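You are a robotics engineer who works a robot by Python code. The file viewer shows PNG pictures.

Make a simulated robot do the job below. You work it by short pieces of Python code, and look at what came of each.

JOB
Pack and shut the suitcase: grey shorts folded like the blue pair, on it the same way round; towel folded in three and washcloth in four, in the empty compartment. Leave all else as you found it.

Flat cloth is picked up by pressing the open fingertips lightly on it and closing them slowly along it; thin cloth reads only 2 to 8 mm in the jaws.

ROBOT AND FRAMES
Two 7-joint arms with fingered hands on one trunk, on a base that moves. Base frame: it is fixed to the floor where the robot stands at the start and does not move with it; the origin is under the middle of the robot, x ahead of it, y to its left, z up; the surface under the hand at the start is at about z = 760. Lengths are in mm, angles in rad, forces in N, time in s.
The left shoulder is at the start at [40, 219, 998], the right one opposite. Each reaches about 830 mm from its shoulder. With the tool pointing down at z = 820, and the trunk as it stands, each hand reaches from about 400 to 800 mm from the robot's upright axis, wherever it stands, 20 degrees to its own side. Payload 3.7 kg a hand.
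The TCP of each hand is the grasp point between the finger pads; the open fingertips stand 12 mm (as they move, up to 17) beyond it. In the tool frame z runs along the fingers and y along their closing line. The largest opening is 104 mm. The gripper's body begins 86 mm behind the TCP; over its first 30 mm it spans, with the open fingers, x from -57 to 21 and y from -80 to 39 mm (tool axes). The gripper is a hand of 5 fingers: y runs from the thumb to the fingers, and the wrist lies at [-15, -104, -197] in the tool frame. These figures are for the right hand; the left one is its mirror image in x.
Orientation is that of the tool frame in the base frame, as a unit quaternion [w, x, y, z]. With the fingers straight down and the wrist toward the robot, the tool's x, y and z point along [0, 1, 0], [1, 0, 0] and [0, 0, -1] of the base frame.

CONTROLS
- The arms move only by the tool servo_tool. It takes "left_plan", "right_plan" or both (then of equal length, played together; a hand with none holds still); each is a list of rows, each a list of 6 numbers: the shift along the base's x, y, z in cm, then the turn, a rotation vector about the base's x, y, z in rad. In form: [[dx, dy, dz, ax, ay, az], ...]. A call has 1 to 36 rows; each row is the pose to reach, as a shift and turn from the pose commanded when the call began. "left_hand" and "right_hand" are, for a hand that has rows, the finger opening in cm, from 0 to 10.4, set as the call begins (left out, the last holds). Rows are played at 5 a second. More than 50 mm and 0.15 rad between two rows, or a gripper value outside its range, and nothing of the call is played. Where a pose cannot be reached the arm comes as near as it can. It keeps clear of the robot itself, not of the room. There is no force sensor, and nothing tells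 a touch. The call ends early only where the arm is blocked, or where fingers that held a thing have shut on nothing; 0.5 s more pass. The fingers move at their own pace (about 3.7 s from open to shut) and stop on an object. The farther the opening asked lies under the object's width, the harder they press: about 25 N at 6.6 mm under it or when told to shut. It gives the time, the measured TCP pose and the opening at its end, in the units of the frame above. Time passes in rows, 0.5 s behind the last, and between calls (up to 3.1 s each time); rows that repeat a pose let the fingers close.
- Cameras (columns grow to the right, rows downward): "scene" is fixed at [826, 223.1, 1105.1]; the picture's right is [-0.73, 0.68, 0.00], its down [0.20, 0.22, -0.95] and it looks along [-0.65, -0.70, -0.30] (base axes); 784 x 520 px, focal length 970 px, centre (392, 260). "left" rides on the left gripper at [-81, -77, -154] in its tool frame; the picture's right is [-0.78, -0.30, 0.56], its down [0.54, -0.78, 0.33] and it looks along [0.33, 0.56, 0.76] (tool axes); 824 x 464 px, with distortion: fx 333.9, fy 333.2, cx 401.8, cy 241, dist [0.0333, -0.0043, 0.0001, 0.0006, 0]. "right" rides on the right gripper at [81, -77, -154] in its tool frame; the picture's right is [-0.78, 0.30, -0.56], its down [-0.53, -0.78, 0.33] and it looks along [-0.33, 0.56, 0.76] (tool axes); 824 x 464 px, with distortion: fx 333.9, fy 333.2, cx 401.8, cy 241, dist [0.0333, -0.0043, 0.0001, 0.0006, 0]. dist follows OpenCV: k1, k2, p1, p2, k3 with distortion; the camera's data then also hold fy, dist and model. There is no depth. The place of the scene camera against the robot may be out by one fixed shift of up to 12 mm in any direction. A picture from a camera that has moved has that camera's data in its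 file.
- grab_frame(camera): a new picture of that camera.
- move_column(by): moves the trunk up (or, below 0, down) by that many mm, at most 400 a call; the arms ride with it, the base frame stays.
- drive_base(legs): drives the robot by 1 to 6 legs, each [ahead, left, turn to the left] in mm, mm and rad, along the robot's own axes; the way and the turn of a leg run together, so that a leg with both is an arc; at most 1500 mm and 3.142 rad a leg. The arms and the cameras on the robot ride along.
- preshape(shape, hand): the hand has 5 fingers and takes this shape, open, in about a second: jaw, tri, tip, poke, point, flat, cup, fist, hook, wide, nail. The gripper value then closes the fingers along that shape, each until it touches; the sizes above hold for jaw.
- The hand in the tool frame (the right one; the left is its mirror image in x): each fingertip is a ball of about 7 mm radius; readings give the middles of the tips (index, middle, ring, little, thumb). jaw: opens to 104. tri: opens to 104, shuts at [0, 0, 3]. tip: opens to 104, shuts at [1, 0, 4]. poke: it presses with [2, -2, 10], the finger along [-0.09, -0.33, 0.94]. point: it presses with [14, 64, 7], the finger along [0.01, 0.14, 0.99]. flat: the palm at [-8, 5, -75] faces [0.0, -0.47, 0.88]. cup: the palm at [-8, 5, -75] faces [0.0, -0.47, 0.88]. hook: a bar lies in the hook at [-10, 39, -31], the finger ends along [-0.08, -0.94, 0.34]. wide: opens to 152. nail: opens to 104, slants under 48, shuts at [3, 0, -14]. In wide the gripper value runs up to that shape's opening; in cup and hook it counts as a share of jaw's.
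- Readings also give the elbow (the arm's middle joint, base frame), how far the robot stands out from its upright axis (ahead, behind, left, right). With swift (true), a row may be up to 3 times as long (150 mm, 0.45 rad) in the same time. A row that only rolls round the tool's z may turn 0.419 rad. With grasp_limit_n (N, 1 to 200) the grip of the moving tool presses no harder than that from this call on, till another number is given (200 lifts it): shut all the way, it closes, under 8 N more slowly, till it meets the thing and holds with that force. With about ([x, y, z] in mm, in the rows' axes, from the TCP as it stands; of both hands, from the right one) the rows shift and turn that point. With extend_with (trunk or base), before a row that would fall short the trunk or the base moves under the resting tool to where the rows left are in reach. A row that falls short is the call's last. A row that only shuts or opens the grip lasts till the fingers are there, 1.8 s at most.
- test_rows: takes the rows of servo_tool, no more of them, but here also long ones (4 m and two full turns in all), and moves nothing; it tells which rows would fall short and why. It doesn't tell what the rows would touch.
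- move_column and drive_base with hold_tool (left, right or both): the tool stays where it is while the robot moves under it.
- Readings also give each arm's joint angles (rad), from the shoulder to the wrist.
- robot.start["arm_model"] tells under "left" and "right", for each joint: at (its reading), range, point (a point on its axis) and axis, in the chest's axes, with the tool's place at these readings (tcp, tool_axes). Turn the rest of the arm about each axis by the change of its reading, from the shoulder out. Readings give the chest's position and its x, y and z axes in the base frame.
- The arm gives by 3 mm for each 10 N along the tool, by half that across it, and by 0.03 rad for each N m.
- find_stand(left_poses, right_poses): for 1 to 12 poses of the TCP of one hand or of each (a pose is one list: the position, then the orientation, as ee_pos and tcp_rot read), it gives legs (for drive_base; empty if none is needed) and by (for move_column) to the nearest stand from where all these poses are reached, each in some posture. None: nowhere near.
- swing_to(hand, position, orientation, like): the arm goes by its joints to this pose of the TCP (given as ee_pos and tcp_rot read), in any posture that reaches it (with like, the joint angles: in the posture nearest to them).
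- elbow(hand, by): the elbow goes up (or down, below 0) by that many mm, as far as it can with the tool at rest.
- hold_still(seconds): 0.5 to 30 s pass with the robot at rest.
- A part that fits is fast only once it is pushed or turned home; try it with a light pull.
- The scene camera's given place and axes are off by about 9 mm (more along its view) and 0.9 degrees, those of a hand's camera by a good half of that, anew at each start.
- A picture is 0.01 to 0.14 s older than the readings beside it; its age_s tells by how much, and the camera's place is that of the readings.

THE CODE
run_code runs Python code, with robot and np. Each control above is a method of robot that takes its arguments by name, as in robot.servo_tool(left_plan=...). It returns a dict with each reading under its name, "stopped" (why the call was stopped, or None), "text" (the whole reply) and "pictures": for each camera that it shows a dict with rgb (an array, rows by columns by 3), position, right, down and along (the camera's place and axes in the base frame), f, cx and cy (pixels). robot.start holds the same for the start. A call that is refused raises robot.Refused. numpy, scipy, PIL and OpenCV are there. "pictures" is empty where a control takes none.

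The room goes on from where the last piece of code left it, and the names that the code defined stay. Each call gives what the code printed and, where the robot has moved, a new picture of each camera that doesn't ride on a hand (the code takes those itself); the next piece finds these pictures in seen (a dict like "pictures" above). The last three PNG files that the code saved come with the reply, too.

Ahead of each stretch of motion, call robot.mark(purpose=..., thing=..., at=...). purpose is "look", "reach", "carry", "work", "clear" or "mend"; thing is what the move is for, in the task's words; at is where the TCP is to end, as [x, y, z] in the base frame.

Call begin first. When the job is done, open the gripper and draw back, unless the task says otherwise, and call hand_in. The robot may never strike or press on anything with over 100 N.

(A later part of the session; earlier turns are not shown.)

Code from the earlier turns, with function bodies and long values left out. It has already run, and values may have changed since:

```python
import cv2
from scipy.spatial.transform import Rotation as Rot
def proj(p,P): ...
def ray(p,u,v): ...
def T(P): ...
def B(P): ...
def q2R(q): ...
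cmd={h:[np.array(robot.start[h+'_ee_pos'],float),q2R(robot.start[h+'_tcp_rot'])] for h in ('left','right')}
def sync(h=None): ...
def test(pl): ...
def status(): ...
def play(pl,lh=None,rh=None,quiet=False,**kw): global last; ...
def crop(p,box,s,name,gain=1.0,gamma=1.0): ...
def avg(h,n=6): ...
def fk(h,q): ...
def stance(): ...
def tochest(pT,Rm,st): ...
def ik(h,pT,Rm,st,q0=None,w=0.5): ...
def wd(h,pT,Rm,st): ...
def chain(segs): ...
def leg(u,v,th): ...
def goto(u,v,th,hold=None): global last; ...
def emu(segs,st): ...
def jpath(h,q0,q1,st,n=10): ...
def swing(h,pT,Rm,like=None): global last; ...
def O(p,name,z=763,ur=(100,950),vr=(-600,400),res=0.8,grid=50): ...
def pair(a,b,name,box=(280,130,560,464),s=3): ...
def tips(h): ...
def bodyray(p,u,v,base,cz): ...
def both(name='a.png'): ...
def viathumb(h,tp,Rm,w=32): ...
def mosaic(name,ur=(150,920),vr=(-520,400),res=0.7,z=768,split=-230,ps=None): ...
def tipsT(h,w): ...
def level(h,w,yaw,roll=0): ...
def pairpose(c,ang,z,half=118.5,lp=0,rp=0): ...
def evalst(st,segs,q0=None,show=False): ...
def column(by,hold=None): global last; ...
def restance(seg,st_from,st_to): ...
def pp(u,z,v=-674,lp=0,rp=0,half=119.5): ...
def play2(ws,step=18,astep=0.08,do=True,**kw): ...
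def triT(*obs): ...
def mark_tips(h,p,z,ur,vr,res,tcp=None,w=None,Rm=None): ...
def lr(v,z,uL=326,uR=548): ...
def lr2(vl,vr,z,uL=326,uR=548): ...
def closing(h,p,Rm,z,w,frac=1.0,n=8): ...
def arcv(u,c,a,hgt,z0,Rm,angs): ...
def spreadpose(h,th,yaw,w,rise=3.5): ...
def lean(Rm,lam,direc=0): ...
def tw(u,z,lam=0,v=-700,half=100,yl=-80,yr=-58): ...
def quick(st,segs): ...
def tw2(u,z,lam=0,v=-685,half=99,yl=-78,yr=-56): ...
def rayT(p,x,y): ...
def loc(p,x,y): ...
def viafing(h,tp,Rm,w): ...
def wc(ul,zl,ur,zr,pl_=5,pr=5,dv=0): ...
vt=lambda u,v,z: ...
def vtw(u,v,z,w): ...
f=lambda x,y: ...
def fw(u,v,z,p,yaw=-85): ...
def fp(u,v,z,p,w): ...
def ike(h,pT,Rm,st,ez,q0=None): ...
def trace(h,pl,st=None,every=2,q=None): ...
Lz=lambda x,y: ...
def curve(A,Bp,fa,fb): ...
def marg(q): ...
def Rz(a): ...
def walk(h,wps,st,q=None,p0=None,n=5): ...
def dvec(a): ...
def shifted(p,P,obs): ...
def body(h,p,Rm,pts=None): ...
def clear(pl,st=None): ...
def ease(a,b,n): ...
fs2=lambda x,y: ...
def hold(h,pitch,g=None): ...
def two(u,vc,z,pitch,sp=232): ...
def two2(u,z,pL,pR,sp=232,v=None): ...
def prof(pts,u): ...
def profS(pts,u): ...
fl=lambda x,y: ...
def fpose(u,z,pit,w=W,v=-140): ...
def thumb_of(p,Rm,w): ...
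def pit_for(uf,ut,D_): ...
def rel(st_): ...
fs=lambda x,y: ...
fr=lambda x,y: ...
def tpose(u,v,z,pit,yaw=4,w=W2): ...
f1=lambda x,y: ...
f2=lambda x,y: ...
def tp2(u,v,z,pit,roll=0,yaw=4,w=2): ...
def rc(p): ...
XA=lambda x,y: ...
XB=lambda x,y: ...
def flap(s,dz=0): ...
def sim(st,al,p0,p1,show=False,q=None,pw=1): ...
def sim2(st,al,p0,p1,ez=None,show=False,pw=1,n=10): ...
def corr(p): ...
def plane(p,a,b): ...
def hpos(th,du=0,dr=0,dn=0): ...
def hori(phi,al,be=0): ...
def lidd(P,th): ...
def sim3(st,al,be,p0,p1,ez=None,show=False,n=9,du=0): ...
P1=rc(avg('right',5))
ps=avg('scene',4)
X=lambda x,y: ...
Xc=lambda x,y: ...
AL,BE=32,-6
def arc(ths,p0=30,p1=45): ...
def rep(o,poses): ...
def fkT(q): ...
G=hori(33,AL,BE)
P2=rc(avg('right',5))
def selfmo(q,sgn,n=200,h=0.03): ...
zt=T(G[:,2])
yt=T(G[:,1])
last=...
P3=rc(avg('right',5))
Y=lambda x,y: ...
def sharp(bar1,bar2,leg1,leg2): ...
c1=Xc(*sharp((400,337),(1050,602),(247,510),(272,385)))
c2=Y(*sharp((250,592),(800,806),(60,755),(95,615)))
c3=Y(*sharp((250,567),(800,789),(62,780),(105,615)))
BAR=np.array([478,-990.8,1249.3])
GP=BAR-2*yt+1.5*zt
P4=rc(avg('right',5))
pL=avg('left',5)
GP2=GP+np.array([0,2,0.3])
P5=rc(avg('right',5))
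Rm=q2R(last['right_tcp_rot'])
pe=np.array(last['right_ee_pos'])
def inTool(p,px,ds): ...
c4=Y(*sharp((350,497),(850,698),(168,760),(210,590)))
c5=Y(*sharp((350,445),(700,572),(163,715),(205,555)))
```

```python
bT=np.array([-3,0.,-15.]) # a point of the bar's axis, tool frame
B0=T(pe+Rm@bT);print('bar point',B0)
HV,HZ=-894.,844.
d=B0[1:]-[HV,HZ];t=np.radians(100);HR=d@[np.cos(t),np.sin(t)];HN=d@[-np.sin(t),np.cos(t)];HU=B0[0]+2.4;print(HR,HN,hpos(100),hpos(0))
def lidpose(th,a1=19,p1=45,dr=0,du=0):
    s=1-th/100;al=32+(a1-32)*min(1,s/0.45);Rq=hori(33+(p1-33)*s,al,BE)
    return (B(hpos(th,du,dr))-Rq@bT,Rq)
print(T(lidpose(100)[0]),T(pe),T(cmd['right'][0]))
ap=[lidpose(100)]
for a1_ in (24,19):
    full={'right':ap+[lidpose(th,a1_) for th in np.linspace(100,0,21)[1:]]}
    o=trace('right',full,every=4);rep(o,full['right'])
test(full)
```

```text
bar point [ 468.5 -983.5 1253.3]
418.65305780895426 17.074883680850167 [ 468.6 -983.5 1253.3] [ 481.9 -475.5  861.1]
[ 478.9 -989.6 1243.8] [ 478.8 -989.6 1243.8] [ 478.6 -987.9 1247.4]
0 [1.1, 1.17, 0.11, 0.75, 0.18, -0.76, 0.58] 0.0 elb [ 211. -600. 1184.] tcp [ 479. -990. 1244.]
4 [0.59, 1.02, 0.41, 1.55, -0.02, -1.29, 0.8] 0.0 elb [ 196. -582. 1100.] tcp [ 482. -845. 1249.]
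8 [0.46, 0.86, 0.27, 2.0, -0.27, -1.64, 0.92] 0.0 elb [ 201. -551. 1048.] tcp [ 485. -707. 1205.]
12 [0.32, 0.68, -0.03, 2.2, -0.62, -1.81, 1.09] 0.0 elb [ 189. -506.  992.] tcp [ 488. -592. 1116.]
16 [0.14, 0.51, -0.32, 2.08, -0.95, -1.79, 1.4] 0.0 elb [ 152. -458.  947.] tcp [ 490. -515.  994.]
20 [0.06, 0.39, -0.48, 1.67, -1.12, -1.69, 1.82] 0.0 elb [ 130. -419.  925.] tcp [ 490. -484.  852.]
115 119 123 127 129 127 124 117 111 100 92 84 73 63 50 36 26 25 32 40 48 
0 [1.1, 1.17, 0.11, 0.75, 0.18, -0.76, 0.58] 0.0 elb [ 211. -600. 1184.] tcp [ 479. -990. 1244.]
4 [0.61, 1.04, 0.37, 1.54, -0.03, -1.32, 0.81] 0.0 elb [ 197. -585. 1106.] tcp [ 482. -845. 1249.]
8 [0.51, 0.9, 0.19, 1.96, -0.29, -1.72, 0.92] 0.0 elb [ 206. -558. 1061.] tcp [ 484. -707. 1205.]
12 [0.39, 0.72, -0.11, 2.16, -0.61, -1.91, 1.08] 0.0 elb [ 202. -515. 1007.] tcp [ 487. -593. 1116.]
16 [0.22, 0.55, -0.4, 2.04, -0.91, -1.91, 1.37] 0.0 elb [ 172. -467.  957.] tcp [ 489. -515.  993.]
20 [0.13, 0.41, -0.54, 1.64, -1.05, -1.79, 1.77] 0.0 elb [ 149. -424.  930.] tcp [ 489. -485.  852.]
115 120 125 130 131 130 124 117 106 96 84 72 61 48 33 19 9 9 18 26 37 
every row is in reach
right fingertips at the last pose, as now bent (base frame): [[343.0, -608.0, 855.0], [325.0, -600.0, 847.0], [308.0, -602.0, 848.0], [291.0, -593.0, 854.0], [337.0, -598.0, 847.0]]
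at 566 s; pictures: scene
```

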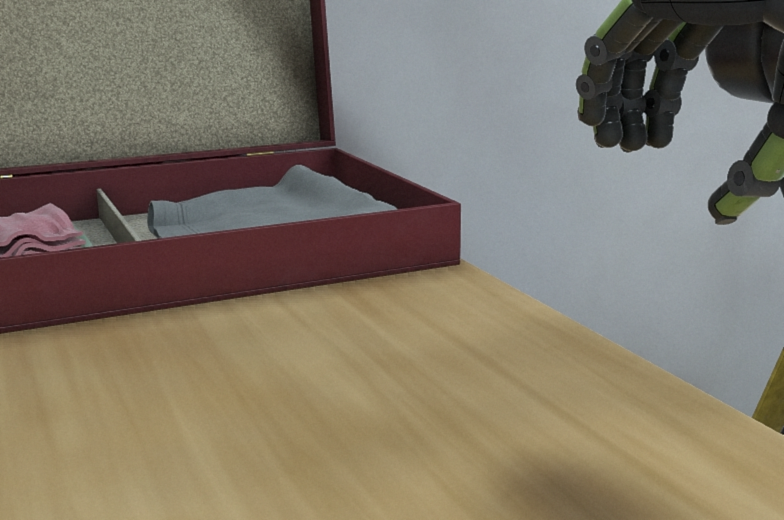

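```python
ths=[99,96.5,93,88.5,83.5,78.5,74,70.5,68.5,68]
play({'right':[lidpose(th,21) for th in ths]})
def lidrep(th):
    e=T(np.array(last['right_ee_pos'])-cmd['right'][0]);t=np.radians(th+2.5)
    print('radial err %.1f tangential %.1f u %.1f'%(e[1]*np.cos(t)+e[2]*np.sin(t),-e[1]*np.sin(t)+e[2]*np.cos(t),e[0]),last['right_fingertips'])
    print('rot err (tool)',(Rot.from_matrix(cmd['right'][1].T@q2R(last['right_tcp_rot'])).as_rotvec()*1000).round())
    global P6,pL
    P6=rc(avg('right',4));crop(P6,(300,200,500,350),7,'r2.png',1.2);pL=avg('left',3);crop(pL,(0,0,824,464),1.5,'l.png',1.2)
lidrep(68)
```

```text
left T [ 400.3   88.7 1005.3] err [ 0.3 -1.3  0.3] ang 0.007 w 44.4 q [1.72, 1.35, -2.02, 2.04, -0.52, 0.79, 1.65] elb [ 178.2  435.5 1224.9]
right T [ 484.3 -762.  1226.7] err [ 1.  -1.5 -1.7] ang 0.009 w 0.0 q [0.5, 0.98, 0.31, 1.85, -0.15, -1.57, 0.91] elb [ 193.6 -573.7 1078. ]
t 568.4 stopped None base [26.6, -101.5, -0.279] chest [27.2, -104.9, 1219.6]
radial err -2.1 tangential 0.8 u 1.0 [[6.8, 5.0, 3.7], [-10.7, -4.8, 0.8], [-27.7, 0.4, 0.6], [-42.7, 1.3, -11.8], [1.2, -5.0, 1.9]]
rot err (tool) [-3. -1.  8.]
at 568 s; pictures: scene, r2.png, l.png
```

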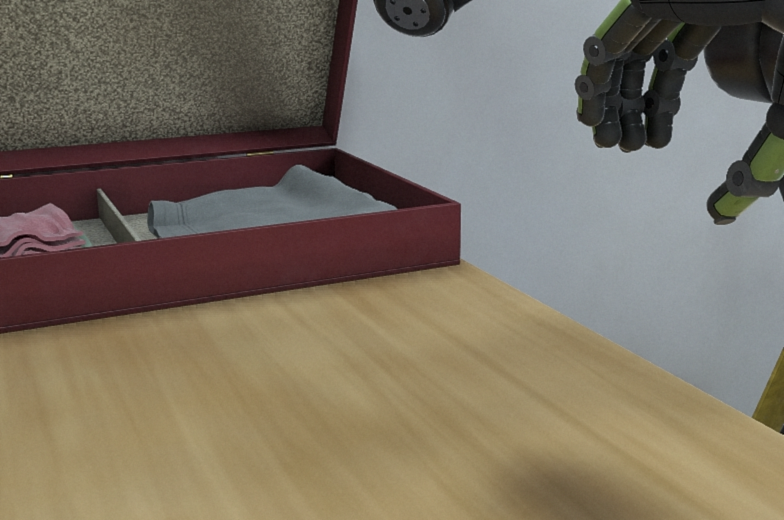

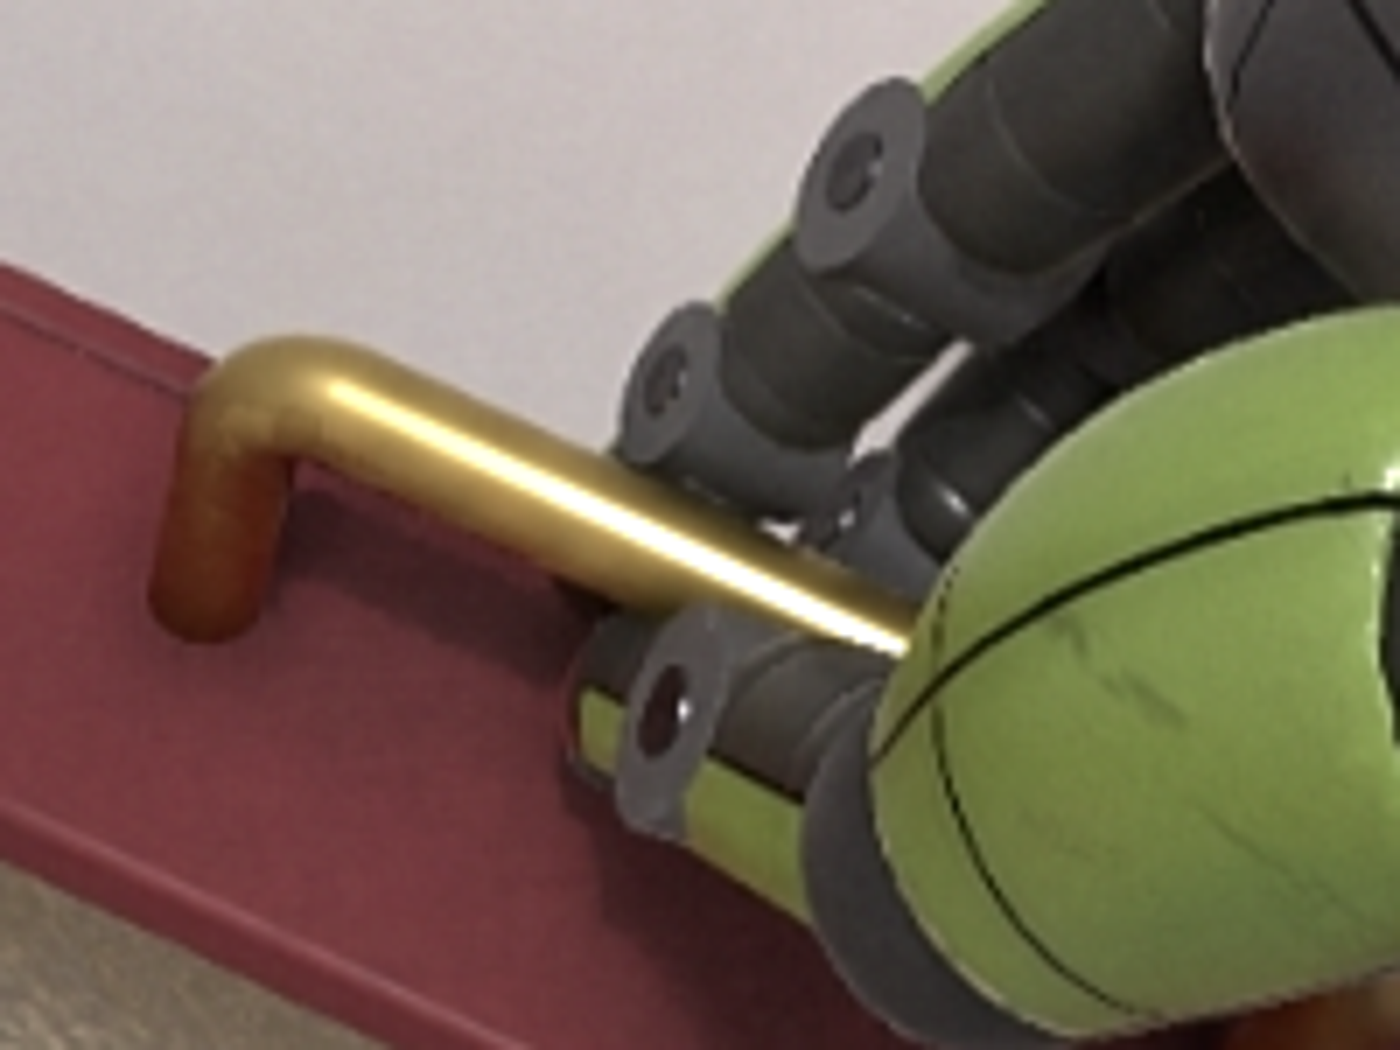

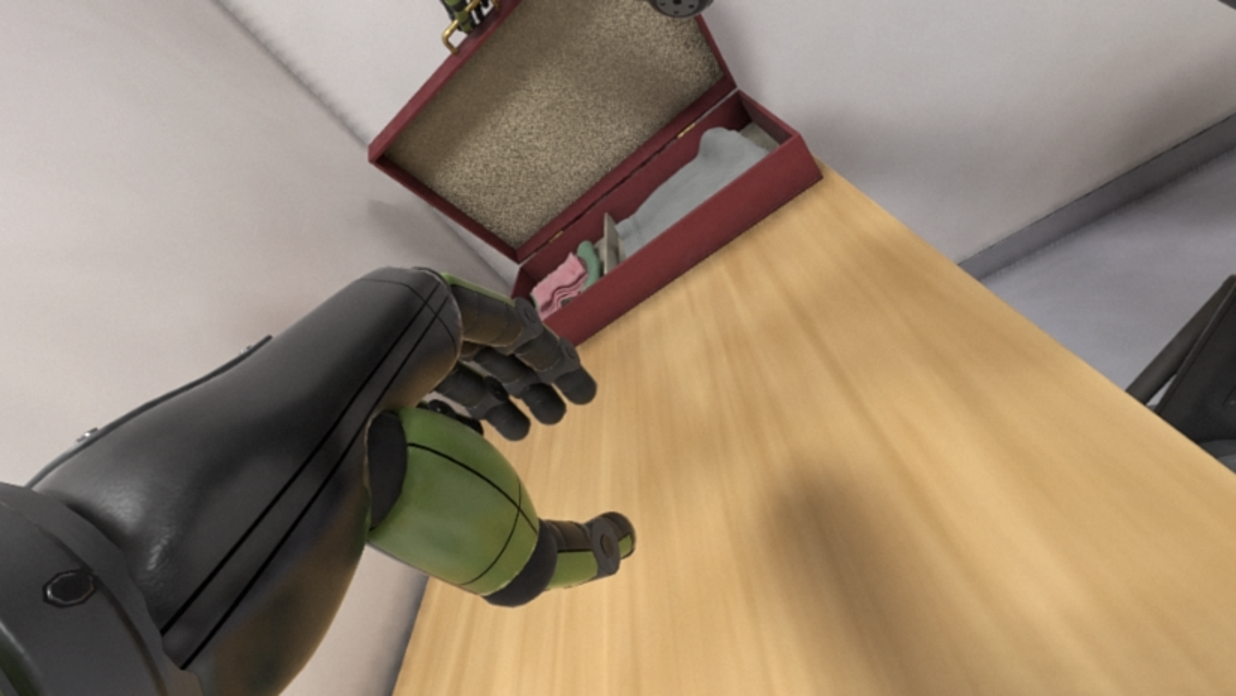

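```python
def rest(q,ths,**k):
    out=[]
    for th in ths:
        p,Rq=lidpose(th,21,**k);q,e,pts=ik('right',T(p),Rq,stance(),q)
        W=T(p+Rq@np.array([-15,-104,-197.]));seg=np.array([W+(pts[3]-W)*f for f in np.linspace(0,1,6)]+[pts[3]+(pts[1]-pts[3])*f for f in (0.3,0.6)])
        out.append((int(th),round(lidd(seg,th).min()-55),round(float(q[5]),2),pts[3].round().astype(int).tolist()))
    return out
q0=np.array(last['right_joint angles'])
print(rest(q0,np.arange(65,-1,-5))[1::2])
for ez in (1050,1035):
    q,e,pts=ike('right',T(cmd['right'][0]),cmd['right'][1],stance(),ez,q0);print(ez,pts[3],rest(q,np.arange(65,-1,-5))[1::2])
```

```text
[(60, 103, -1.7, [198, -561, 1061]), (50, 81, -1.83, [201, -543, 1036]), (40, 57, -1.89, [195, -520, 1008]), (30, 30, -1.91, [183, -495, 981]), (20, 6, -1.89, [167, -471, 958]), (10, 16, -1.84, [152, -449, 942]), (0, 36, -1.77, [145, -428, 931])]
1050 [ 240.7 -531.1 1050. ] [(60, 128, -1.61, [240, -512, 1027]), (50, 122, -1.7, [231, -485, 996]), (40, 112, -1.72, [210, -456, 965]), (30, 100, -1.7, [180, -430, 941]), (20, 78, -1.67, [151, -408, 925]), (10, 73, -1.63, [130, -393, 917]), (0, 82, -1.59, [122, -380, 913])]
1035 [ 286.  -484.7 1040.8] [(60, 143, -1.49, [282, -457, 1013]), (50, 145, -1.53, [264, -419, 977]), (40, 148, -1.51, [230, -382, 943]), (30, 148, -1.46, [185, -352, 920]), (20, 145, -1.42, [144, -333, 908]), (10, 137, -1.39, [117, -324, 904]), (0, 134, -1.38, [109, -322, 904])]
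at 568 s; pictures: none, as the robot has not moved
```

```python
last=robot.elbow(hand='right',by=-28);status()
keep=[np.array(last['right_ee_pos']),q2R(last['right_tcp_rot'])];print('shift',T(keep[0]-cmd['right'][0]))
sync('right')
ths=[67,64,60,55,50,45,40,36,33,32]
pl={'right':[lidpose(th,21,dr=-1) for th in ths]}
play(pl);lidrep(32)
```

```text
left T [ 400.3   88.7 1005.3] err [ 0.3 -1.3  0.3] ang 0.007 w 44.4 q [1.72, 1.35, -2.02, 2.04, -0.52, 0.79, 1.65] elb [ 178.2  435.5 1224.9]
right T [ 484.7 -762.  1226.2] err [ 1.4 -1.5 -2.2] ang 0.010 w 0.0 q [0.57, 0.86, 0.36, 1.85, -0.24, -1.54, 0.78] elb [ 218.6 -552.  1061. ]
t 569.6 stopped None base [26.6, -101.5, -0.279] chest [27.5, -105.0, 1219.8]
shift [ 1.4 -1.5 -2.2]
left T [ 400.2   88.9 1005.3] err [ 0.2 -1.1  0.3] ang 0.007 w 44.4 q [1.72, 1.34, -2.02, 2.04, -0.53, 0.79, 1.66] elb [ 179.5  434.7 1224.9]
right T [ 486.  -558.4 1074.8] err [-1.9 -1.   4.9] ang 0.008 w 0.0 q [0.26, 0.4, -0.04, 2.19, -0.92, -1.71, 1.0] elb [ 187.8 -430.9  943.1]
t 572.0 stopped None base [26.6, -101.5, -0.281] chest [27.3, -102.8, 1220.0]
radial err 2.0 tangential 4.6 u -1.9 [[5.3, 5.3, 3.6], [-10.7, -6.2, 1.1], [-27.7, 0.4, 0.6], [-41.5, 1.2, -12.6], [1.0, -3.2, 2.5]]
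rot err (tool) [-0.  3.  7.]
at 572 s; pictures: scene, r2.png, l.png
```

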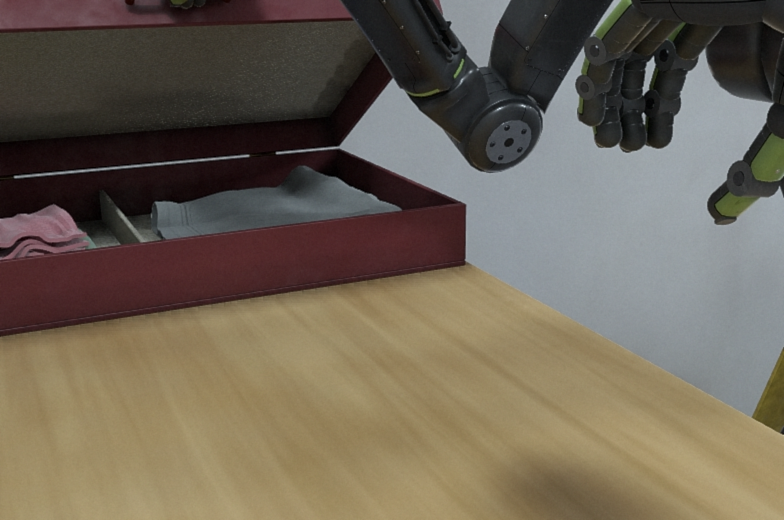

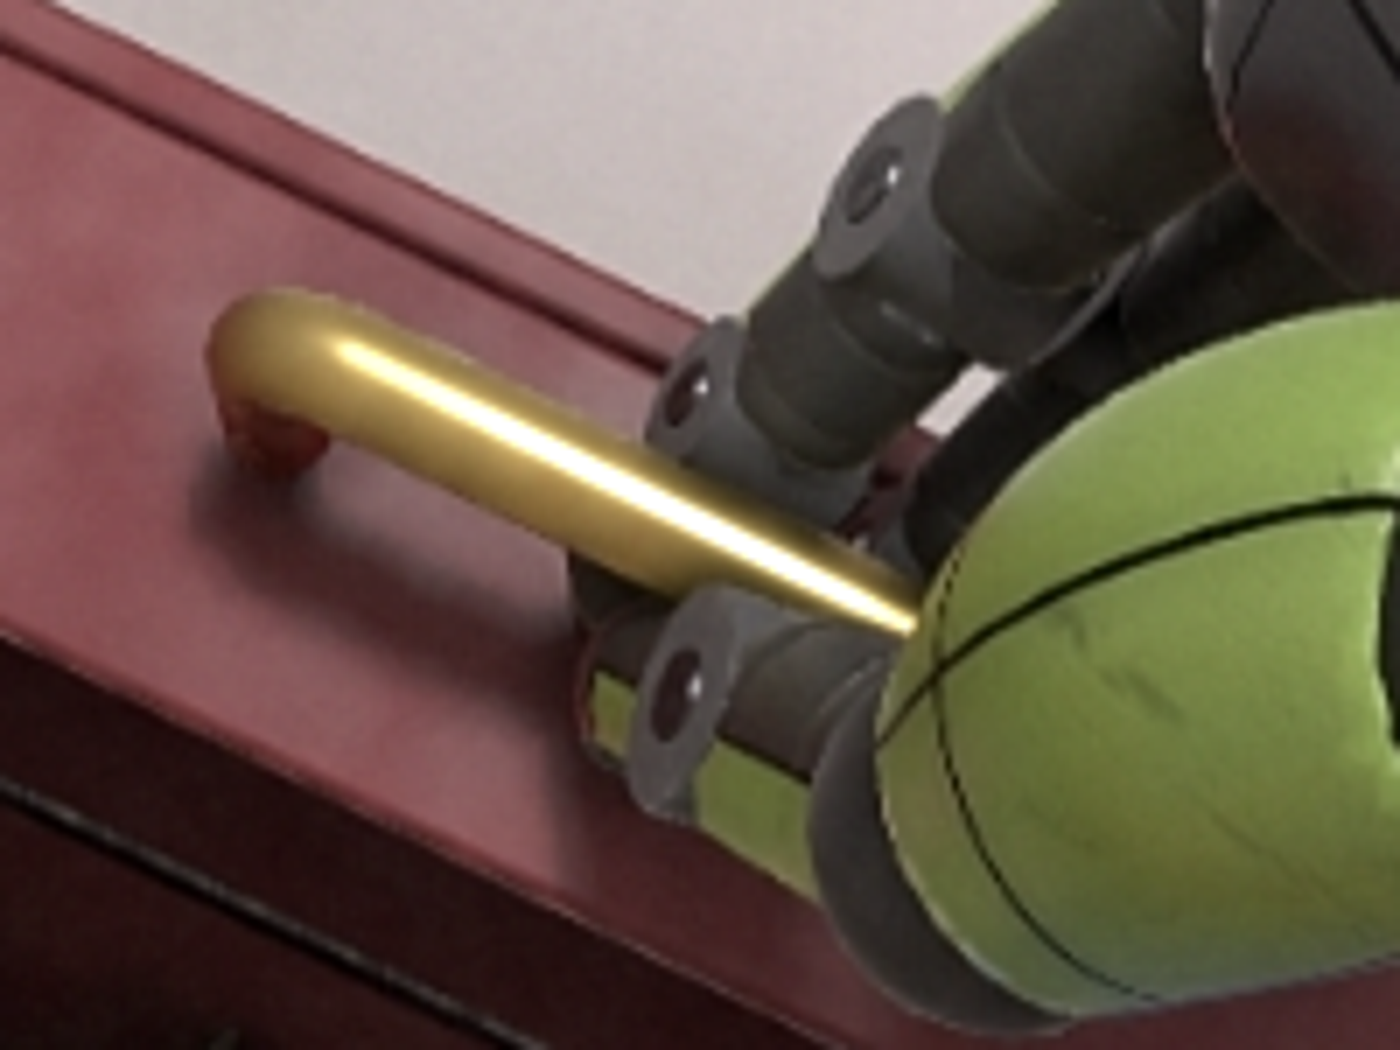

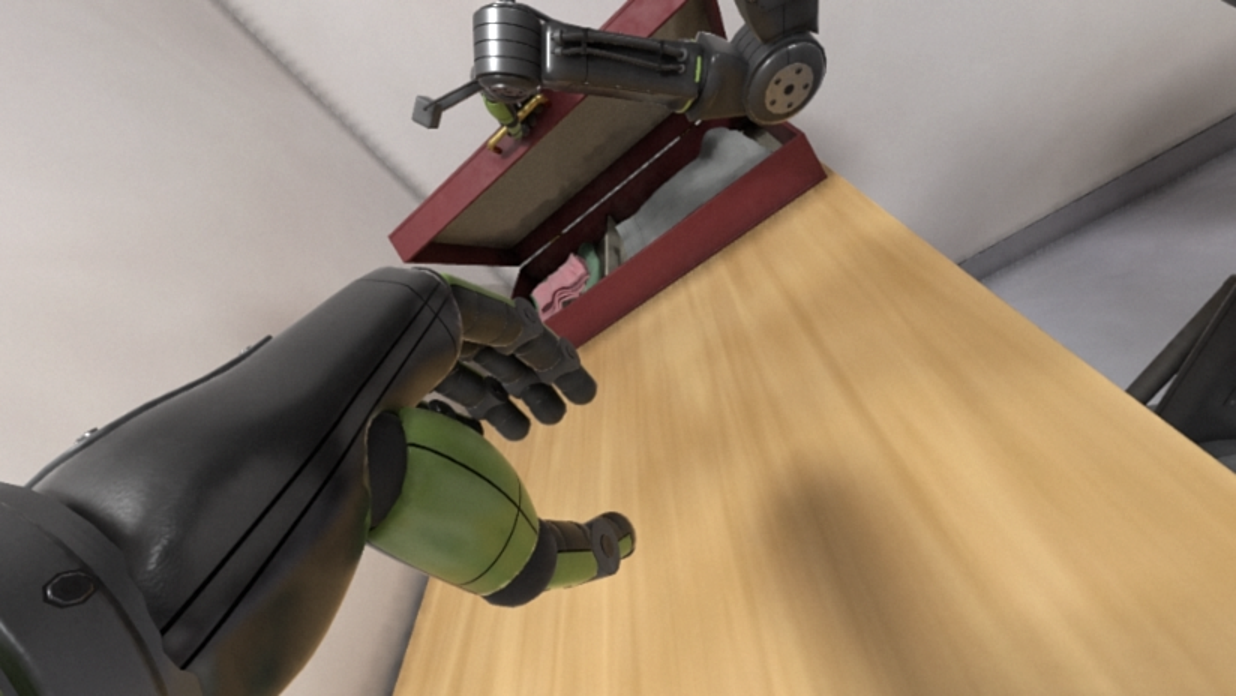

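```python
ps_old=ps;ps=avg('scene',5)
def shift(a,b,box):
    g=lambda p:cv2.cvtColor(p['rgb'],cv2.COLOR_RGB2GRAY).astype(np.float32)
    A=cv2.resize(g(a),None,fx=4,fy=4,interpolation=cv2.INTER_CUBIC);Bm=cv2.resize(g(b),None,fx=4,fy=4,interpolation=cv2.INTER_CUBIC)
    x0,y0,x1,y1=[4*k for k in box];t=A[y0:y1,x0:x1];m=60
    r=cv2.matchTemplate(Bm[y0-m:y1+m,x0-m:x1+m],t,cv2.TM_CCOEFF_NORMED);_,s,_,l=cv2.minMaxLoc(r);return (np.array(l)-m)/4,round(s,2)
def jac(P):
    p0=np.array(proj(ps,B(P)));return np.array([np.array(proj(ps,B(np.array(P)+d)))-p0 for d in ([1,0,0],[0,1,0])]).T
for n,box,P in (('front near top',(445,190,475,215),[186,-505,838]),('front near bottom',(445,250,475,275),[186,-505,762]),('divider',(90,183,115,215),[533,-888,820]),('cloth',(20,200,90,250),[610,-720,815]),('front bottom left',(20,315,80,340),[640,-515,762])):
    s,c=shift(ps_old,ps,box);print(n,s,c,np.linalg.solve(jac(P),s).round(1),jac(P).round(2).tolist())
crop(ps,(0,0,560,360),2.5,'s.png',1.1)
```

```text
front near top [5.2 0.8] 0.99 [-3.6  5.9] [[-0.75, 0.43], [0.09, 0.18]]
front near bottom [5.2 1. ] 0.97 [-3.6  6.2] [[-0.74, 0.42], [0.11, 0.23]]
divider [14.2 15. ] 0.88 [ -1.  103.9] [[-0.77, 0.13], [0.07, 0.15]]
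cloth [3.5 1.5] 0.93 [-2.7  9. ] [[-0.9, 0.12], [0.1, 0.2]]
front bottom left [4.5 2. ] 1.0 [-3.2  7.8] [[-1.06, 0.14], [0.16, 0.32]]
at 572 s; pictures: s.png
```

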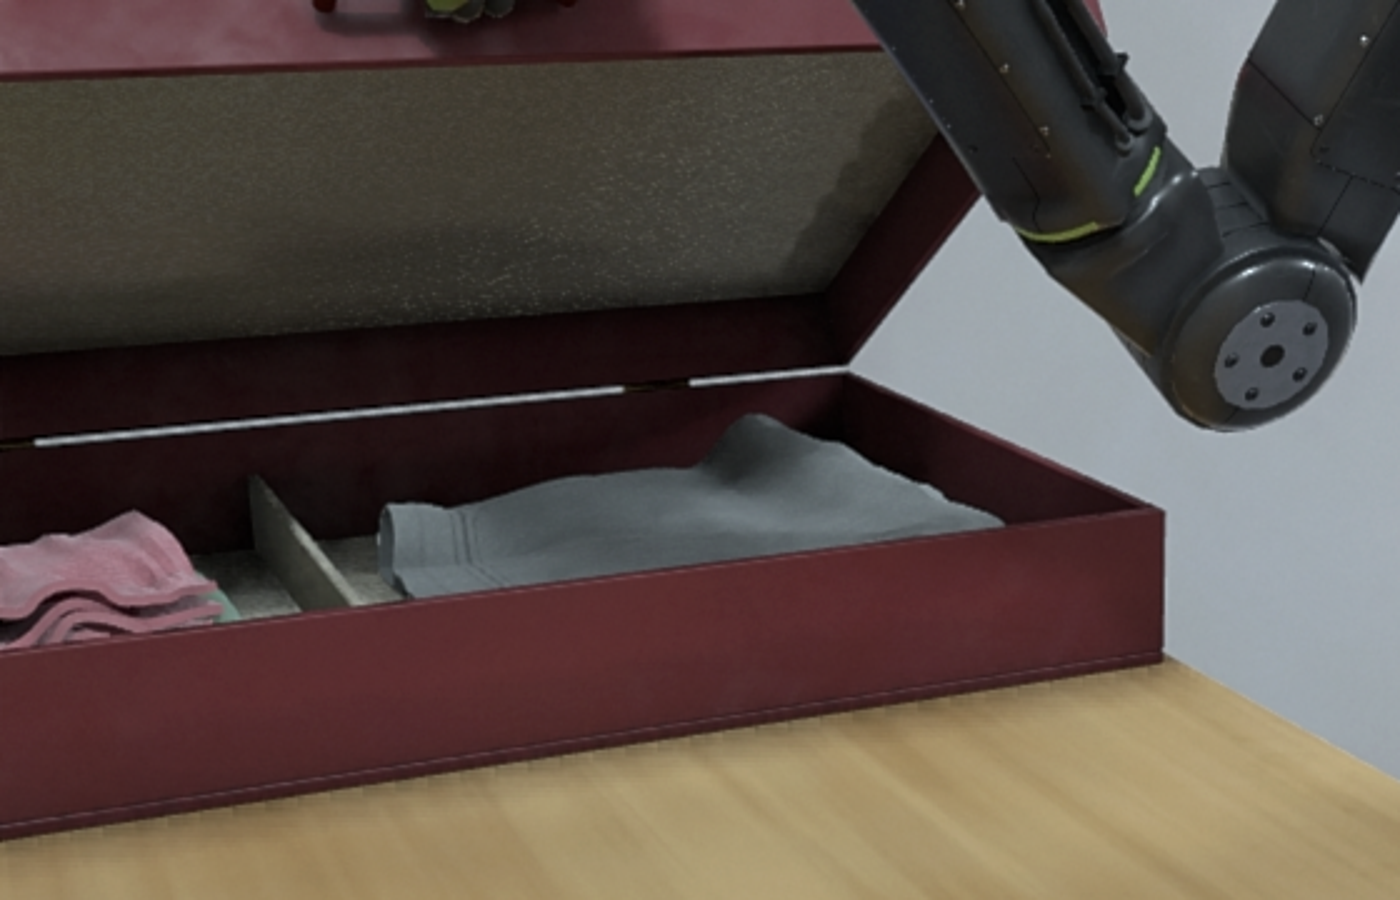

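```python
sync('right')
ths=[31,28.5,24.5,20,15.5,11,7.5,4.8,3,2.2,2]
pl={'right':[lidpose(th,21,dr=-0.5,du=-2.5) for th in ths]}
print(rest(np.array(last['right_joint angles']),ths[::2]))
play(pl);lidrep(2)
ps=avg('scene',5);crop(ps,(0,60,560,380),2.5,'s.png',1.2)
```

```text
[(31, 106, -1.69, [183, -427, 941]), (24, 94, -1.67, [163, -413, 930]), (15, 76, -1.64, [139, -397, 920]), (7, 79, -1.61, [125, -386, 915]), (3, 84, -1.59, [122, -381, 913]), (2, 84, -1.59, [122, -380, 913])]
left T [ 399.8   90.6 1004.6] err [-0.2  0.6 -0.4] ang 0.004 w 44.4 q [1.72, 1.34, -2.02, 2.04, -0.52, 0.79, 1.65] elb [ 179.5  434.7 1224.9]
right T [ 488.3 -483.1  868.6] err [1.  2.7 2.3] ang 0.011 w 0.0 q [0.02, 0.24, -0.3, 1.73, -1.25, -1.58, 1.65] elb [ 118.  -377.1  911.8]
t 574.7 stopped None base [26.6, -101.5, -0.279] chest [27.4, -100.7, 1220.2]
radial err 2.9 tangential 2.1 u 1.0 [[7.5, 4.0, 3.6], [-10.7, -6.2, 1.1], [-27.7, 0.4, 0.6], [-40.9, 1.9, -13.6], [1.0, -3.2, 2.5]]
rot err (tool) [ -2.  -0. -11.]
at 575 s; pictures: scene, r2.png, l.png, s.png
```

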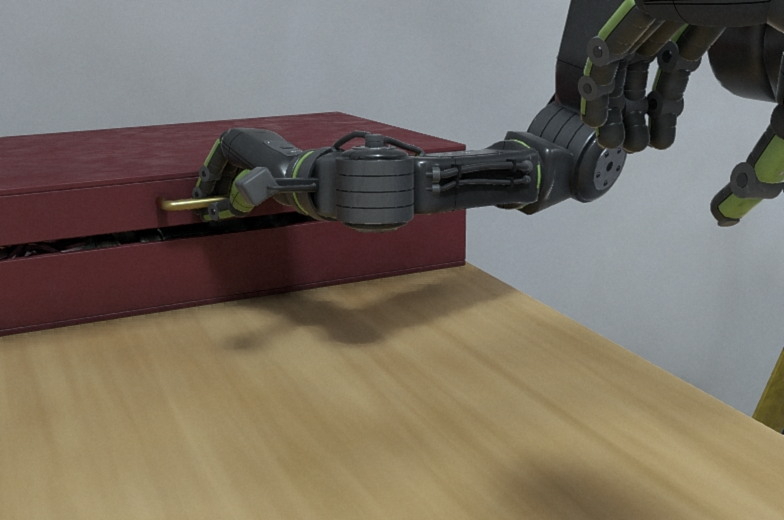

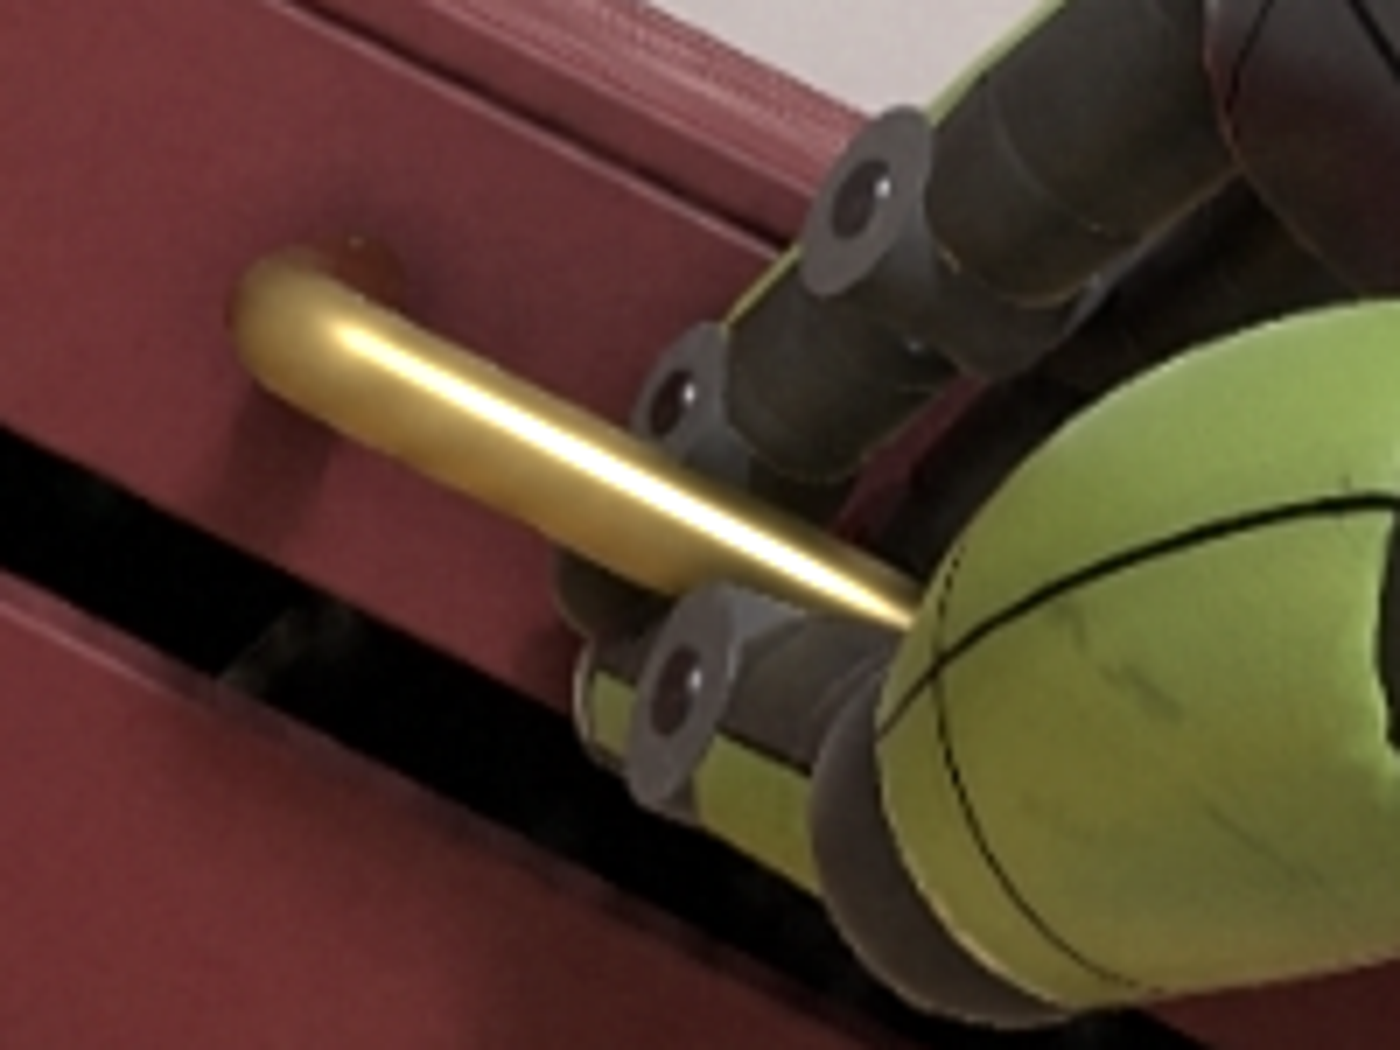

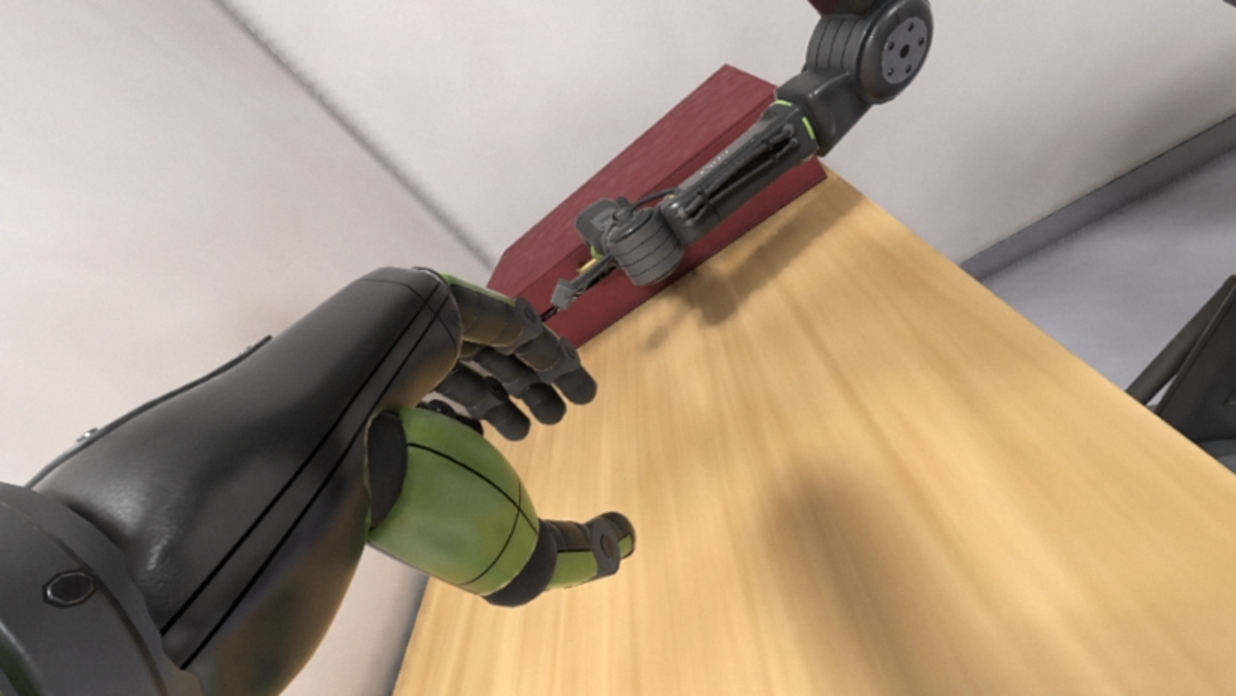

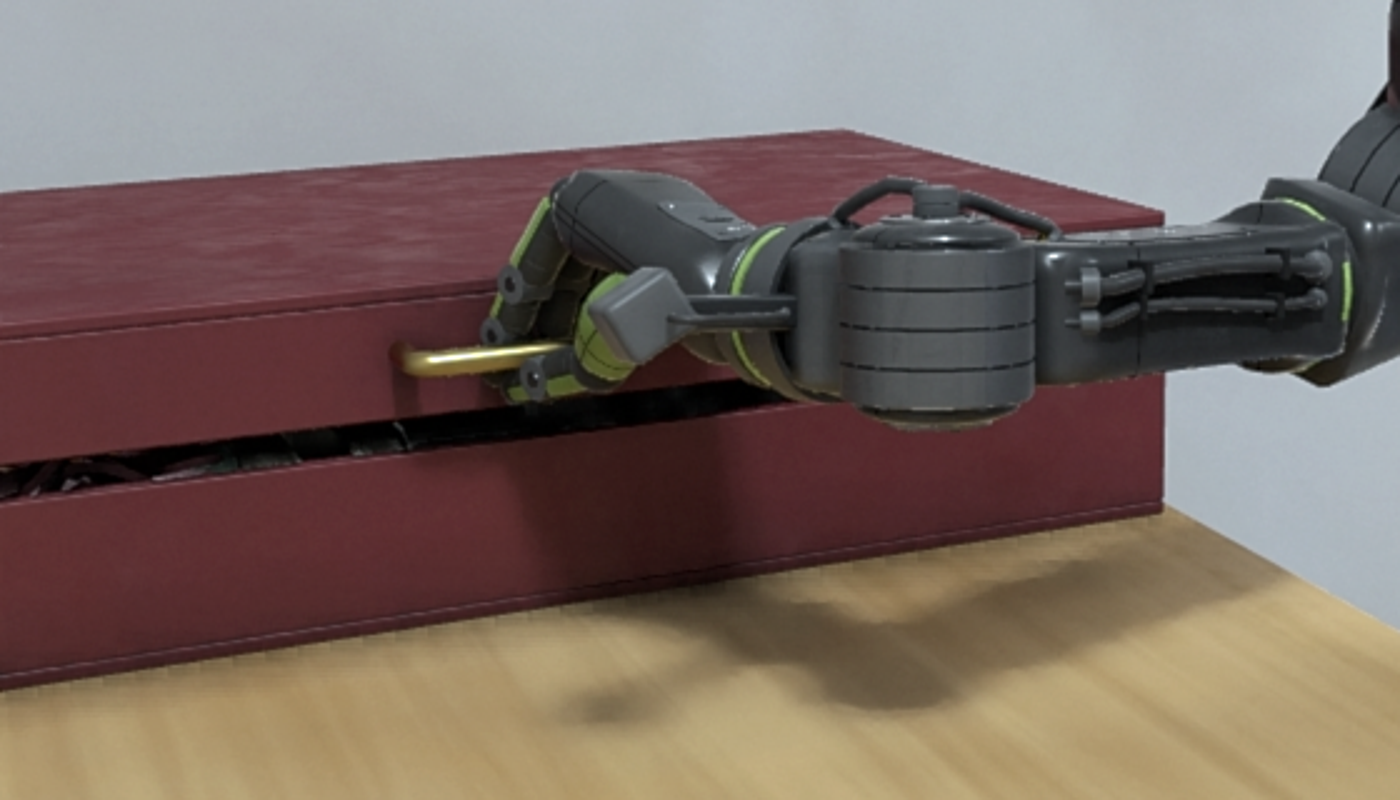

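```python
ths=[1.6,0.9,0.3,-0.05,-0.2]
play({'right':[lidpose(th,21,dr=1.2,du=-2) for th in ths]});lidrep(0)
ps=avg('scene',5);crop(ps,(0,60,560,380),2.5,'s.png',1.2)
```

```text
left T [ 399.8   90.3 1004.7] err [-0.2  0.3 -0.3] ang 0.005 w 44.4 q [1.72, 1.34, -2.02, 2.04, -0.52, 0.79, 1.65] elb [ 180.3  435.1 1225. ]
right T [ 488.6 -481.6  853.6] err [0.8 1.7 3.4] ang 0.006 w 0.0 q [0.02, 0.23, -0.31, 1.67, -1.26, -1.57, 1.7] elb [ 117.8 -372.9  911. ]
t 575.9 stopped None base [26.6, -101.5, -0.279] chest [27.1, -100.9, 1220.2]
radial err 1.9 tangential 3.3 u 0.8 [[7.5, 4.0, 3.6], [-10.7, -6.2, 1.1], [-27.7, 0.4, 0.6], [-41.6, 2.7, -11.9], [1.0, -3.2, 2.5]]
rot err (tool) [ 0. -4. -5.]
at 576 s; pictures: scene, r2.png, l.png, s.png
```

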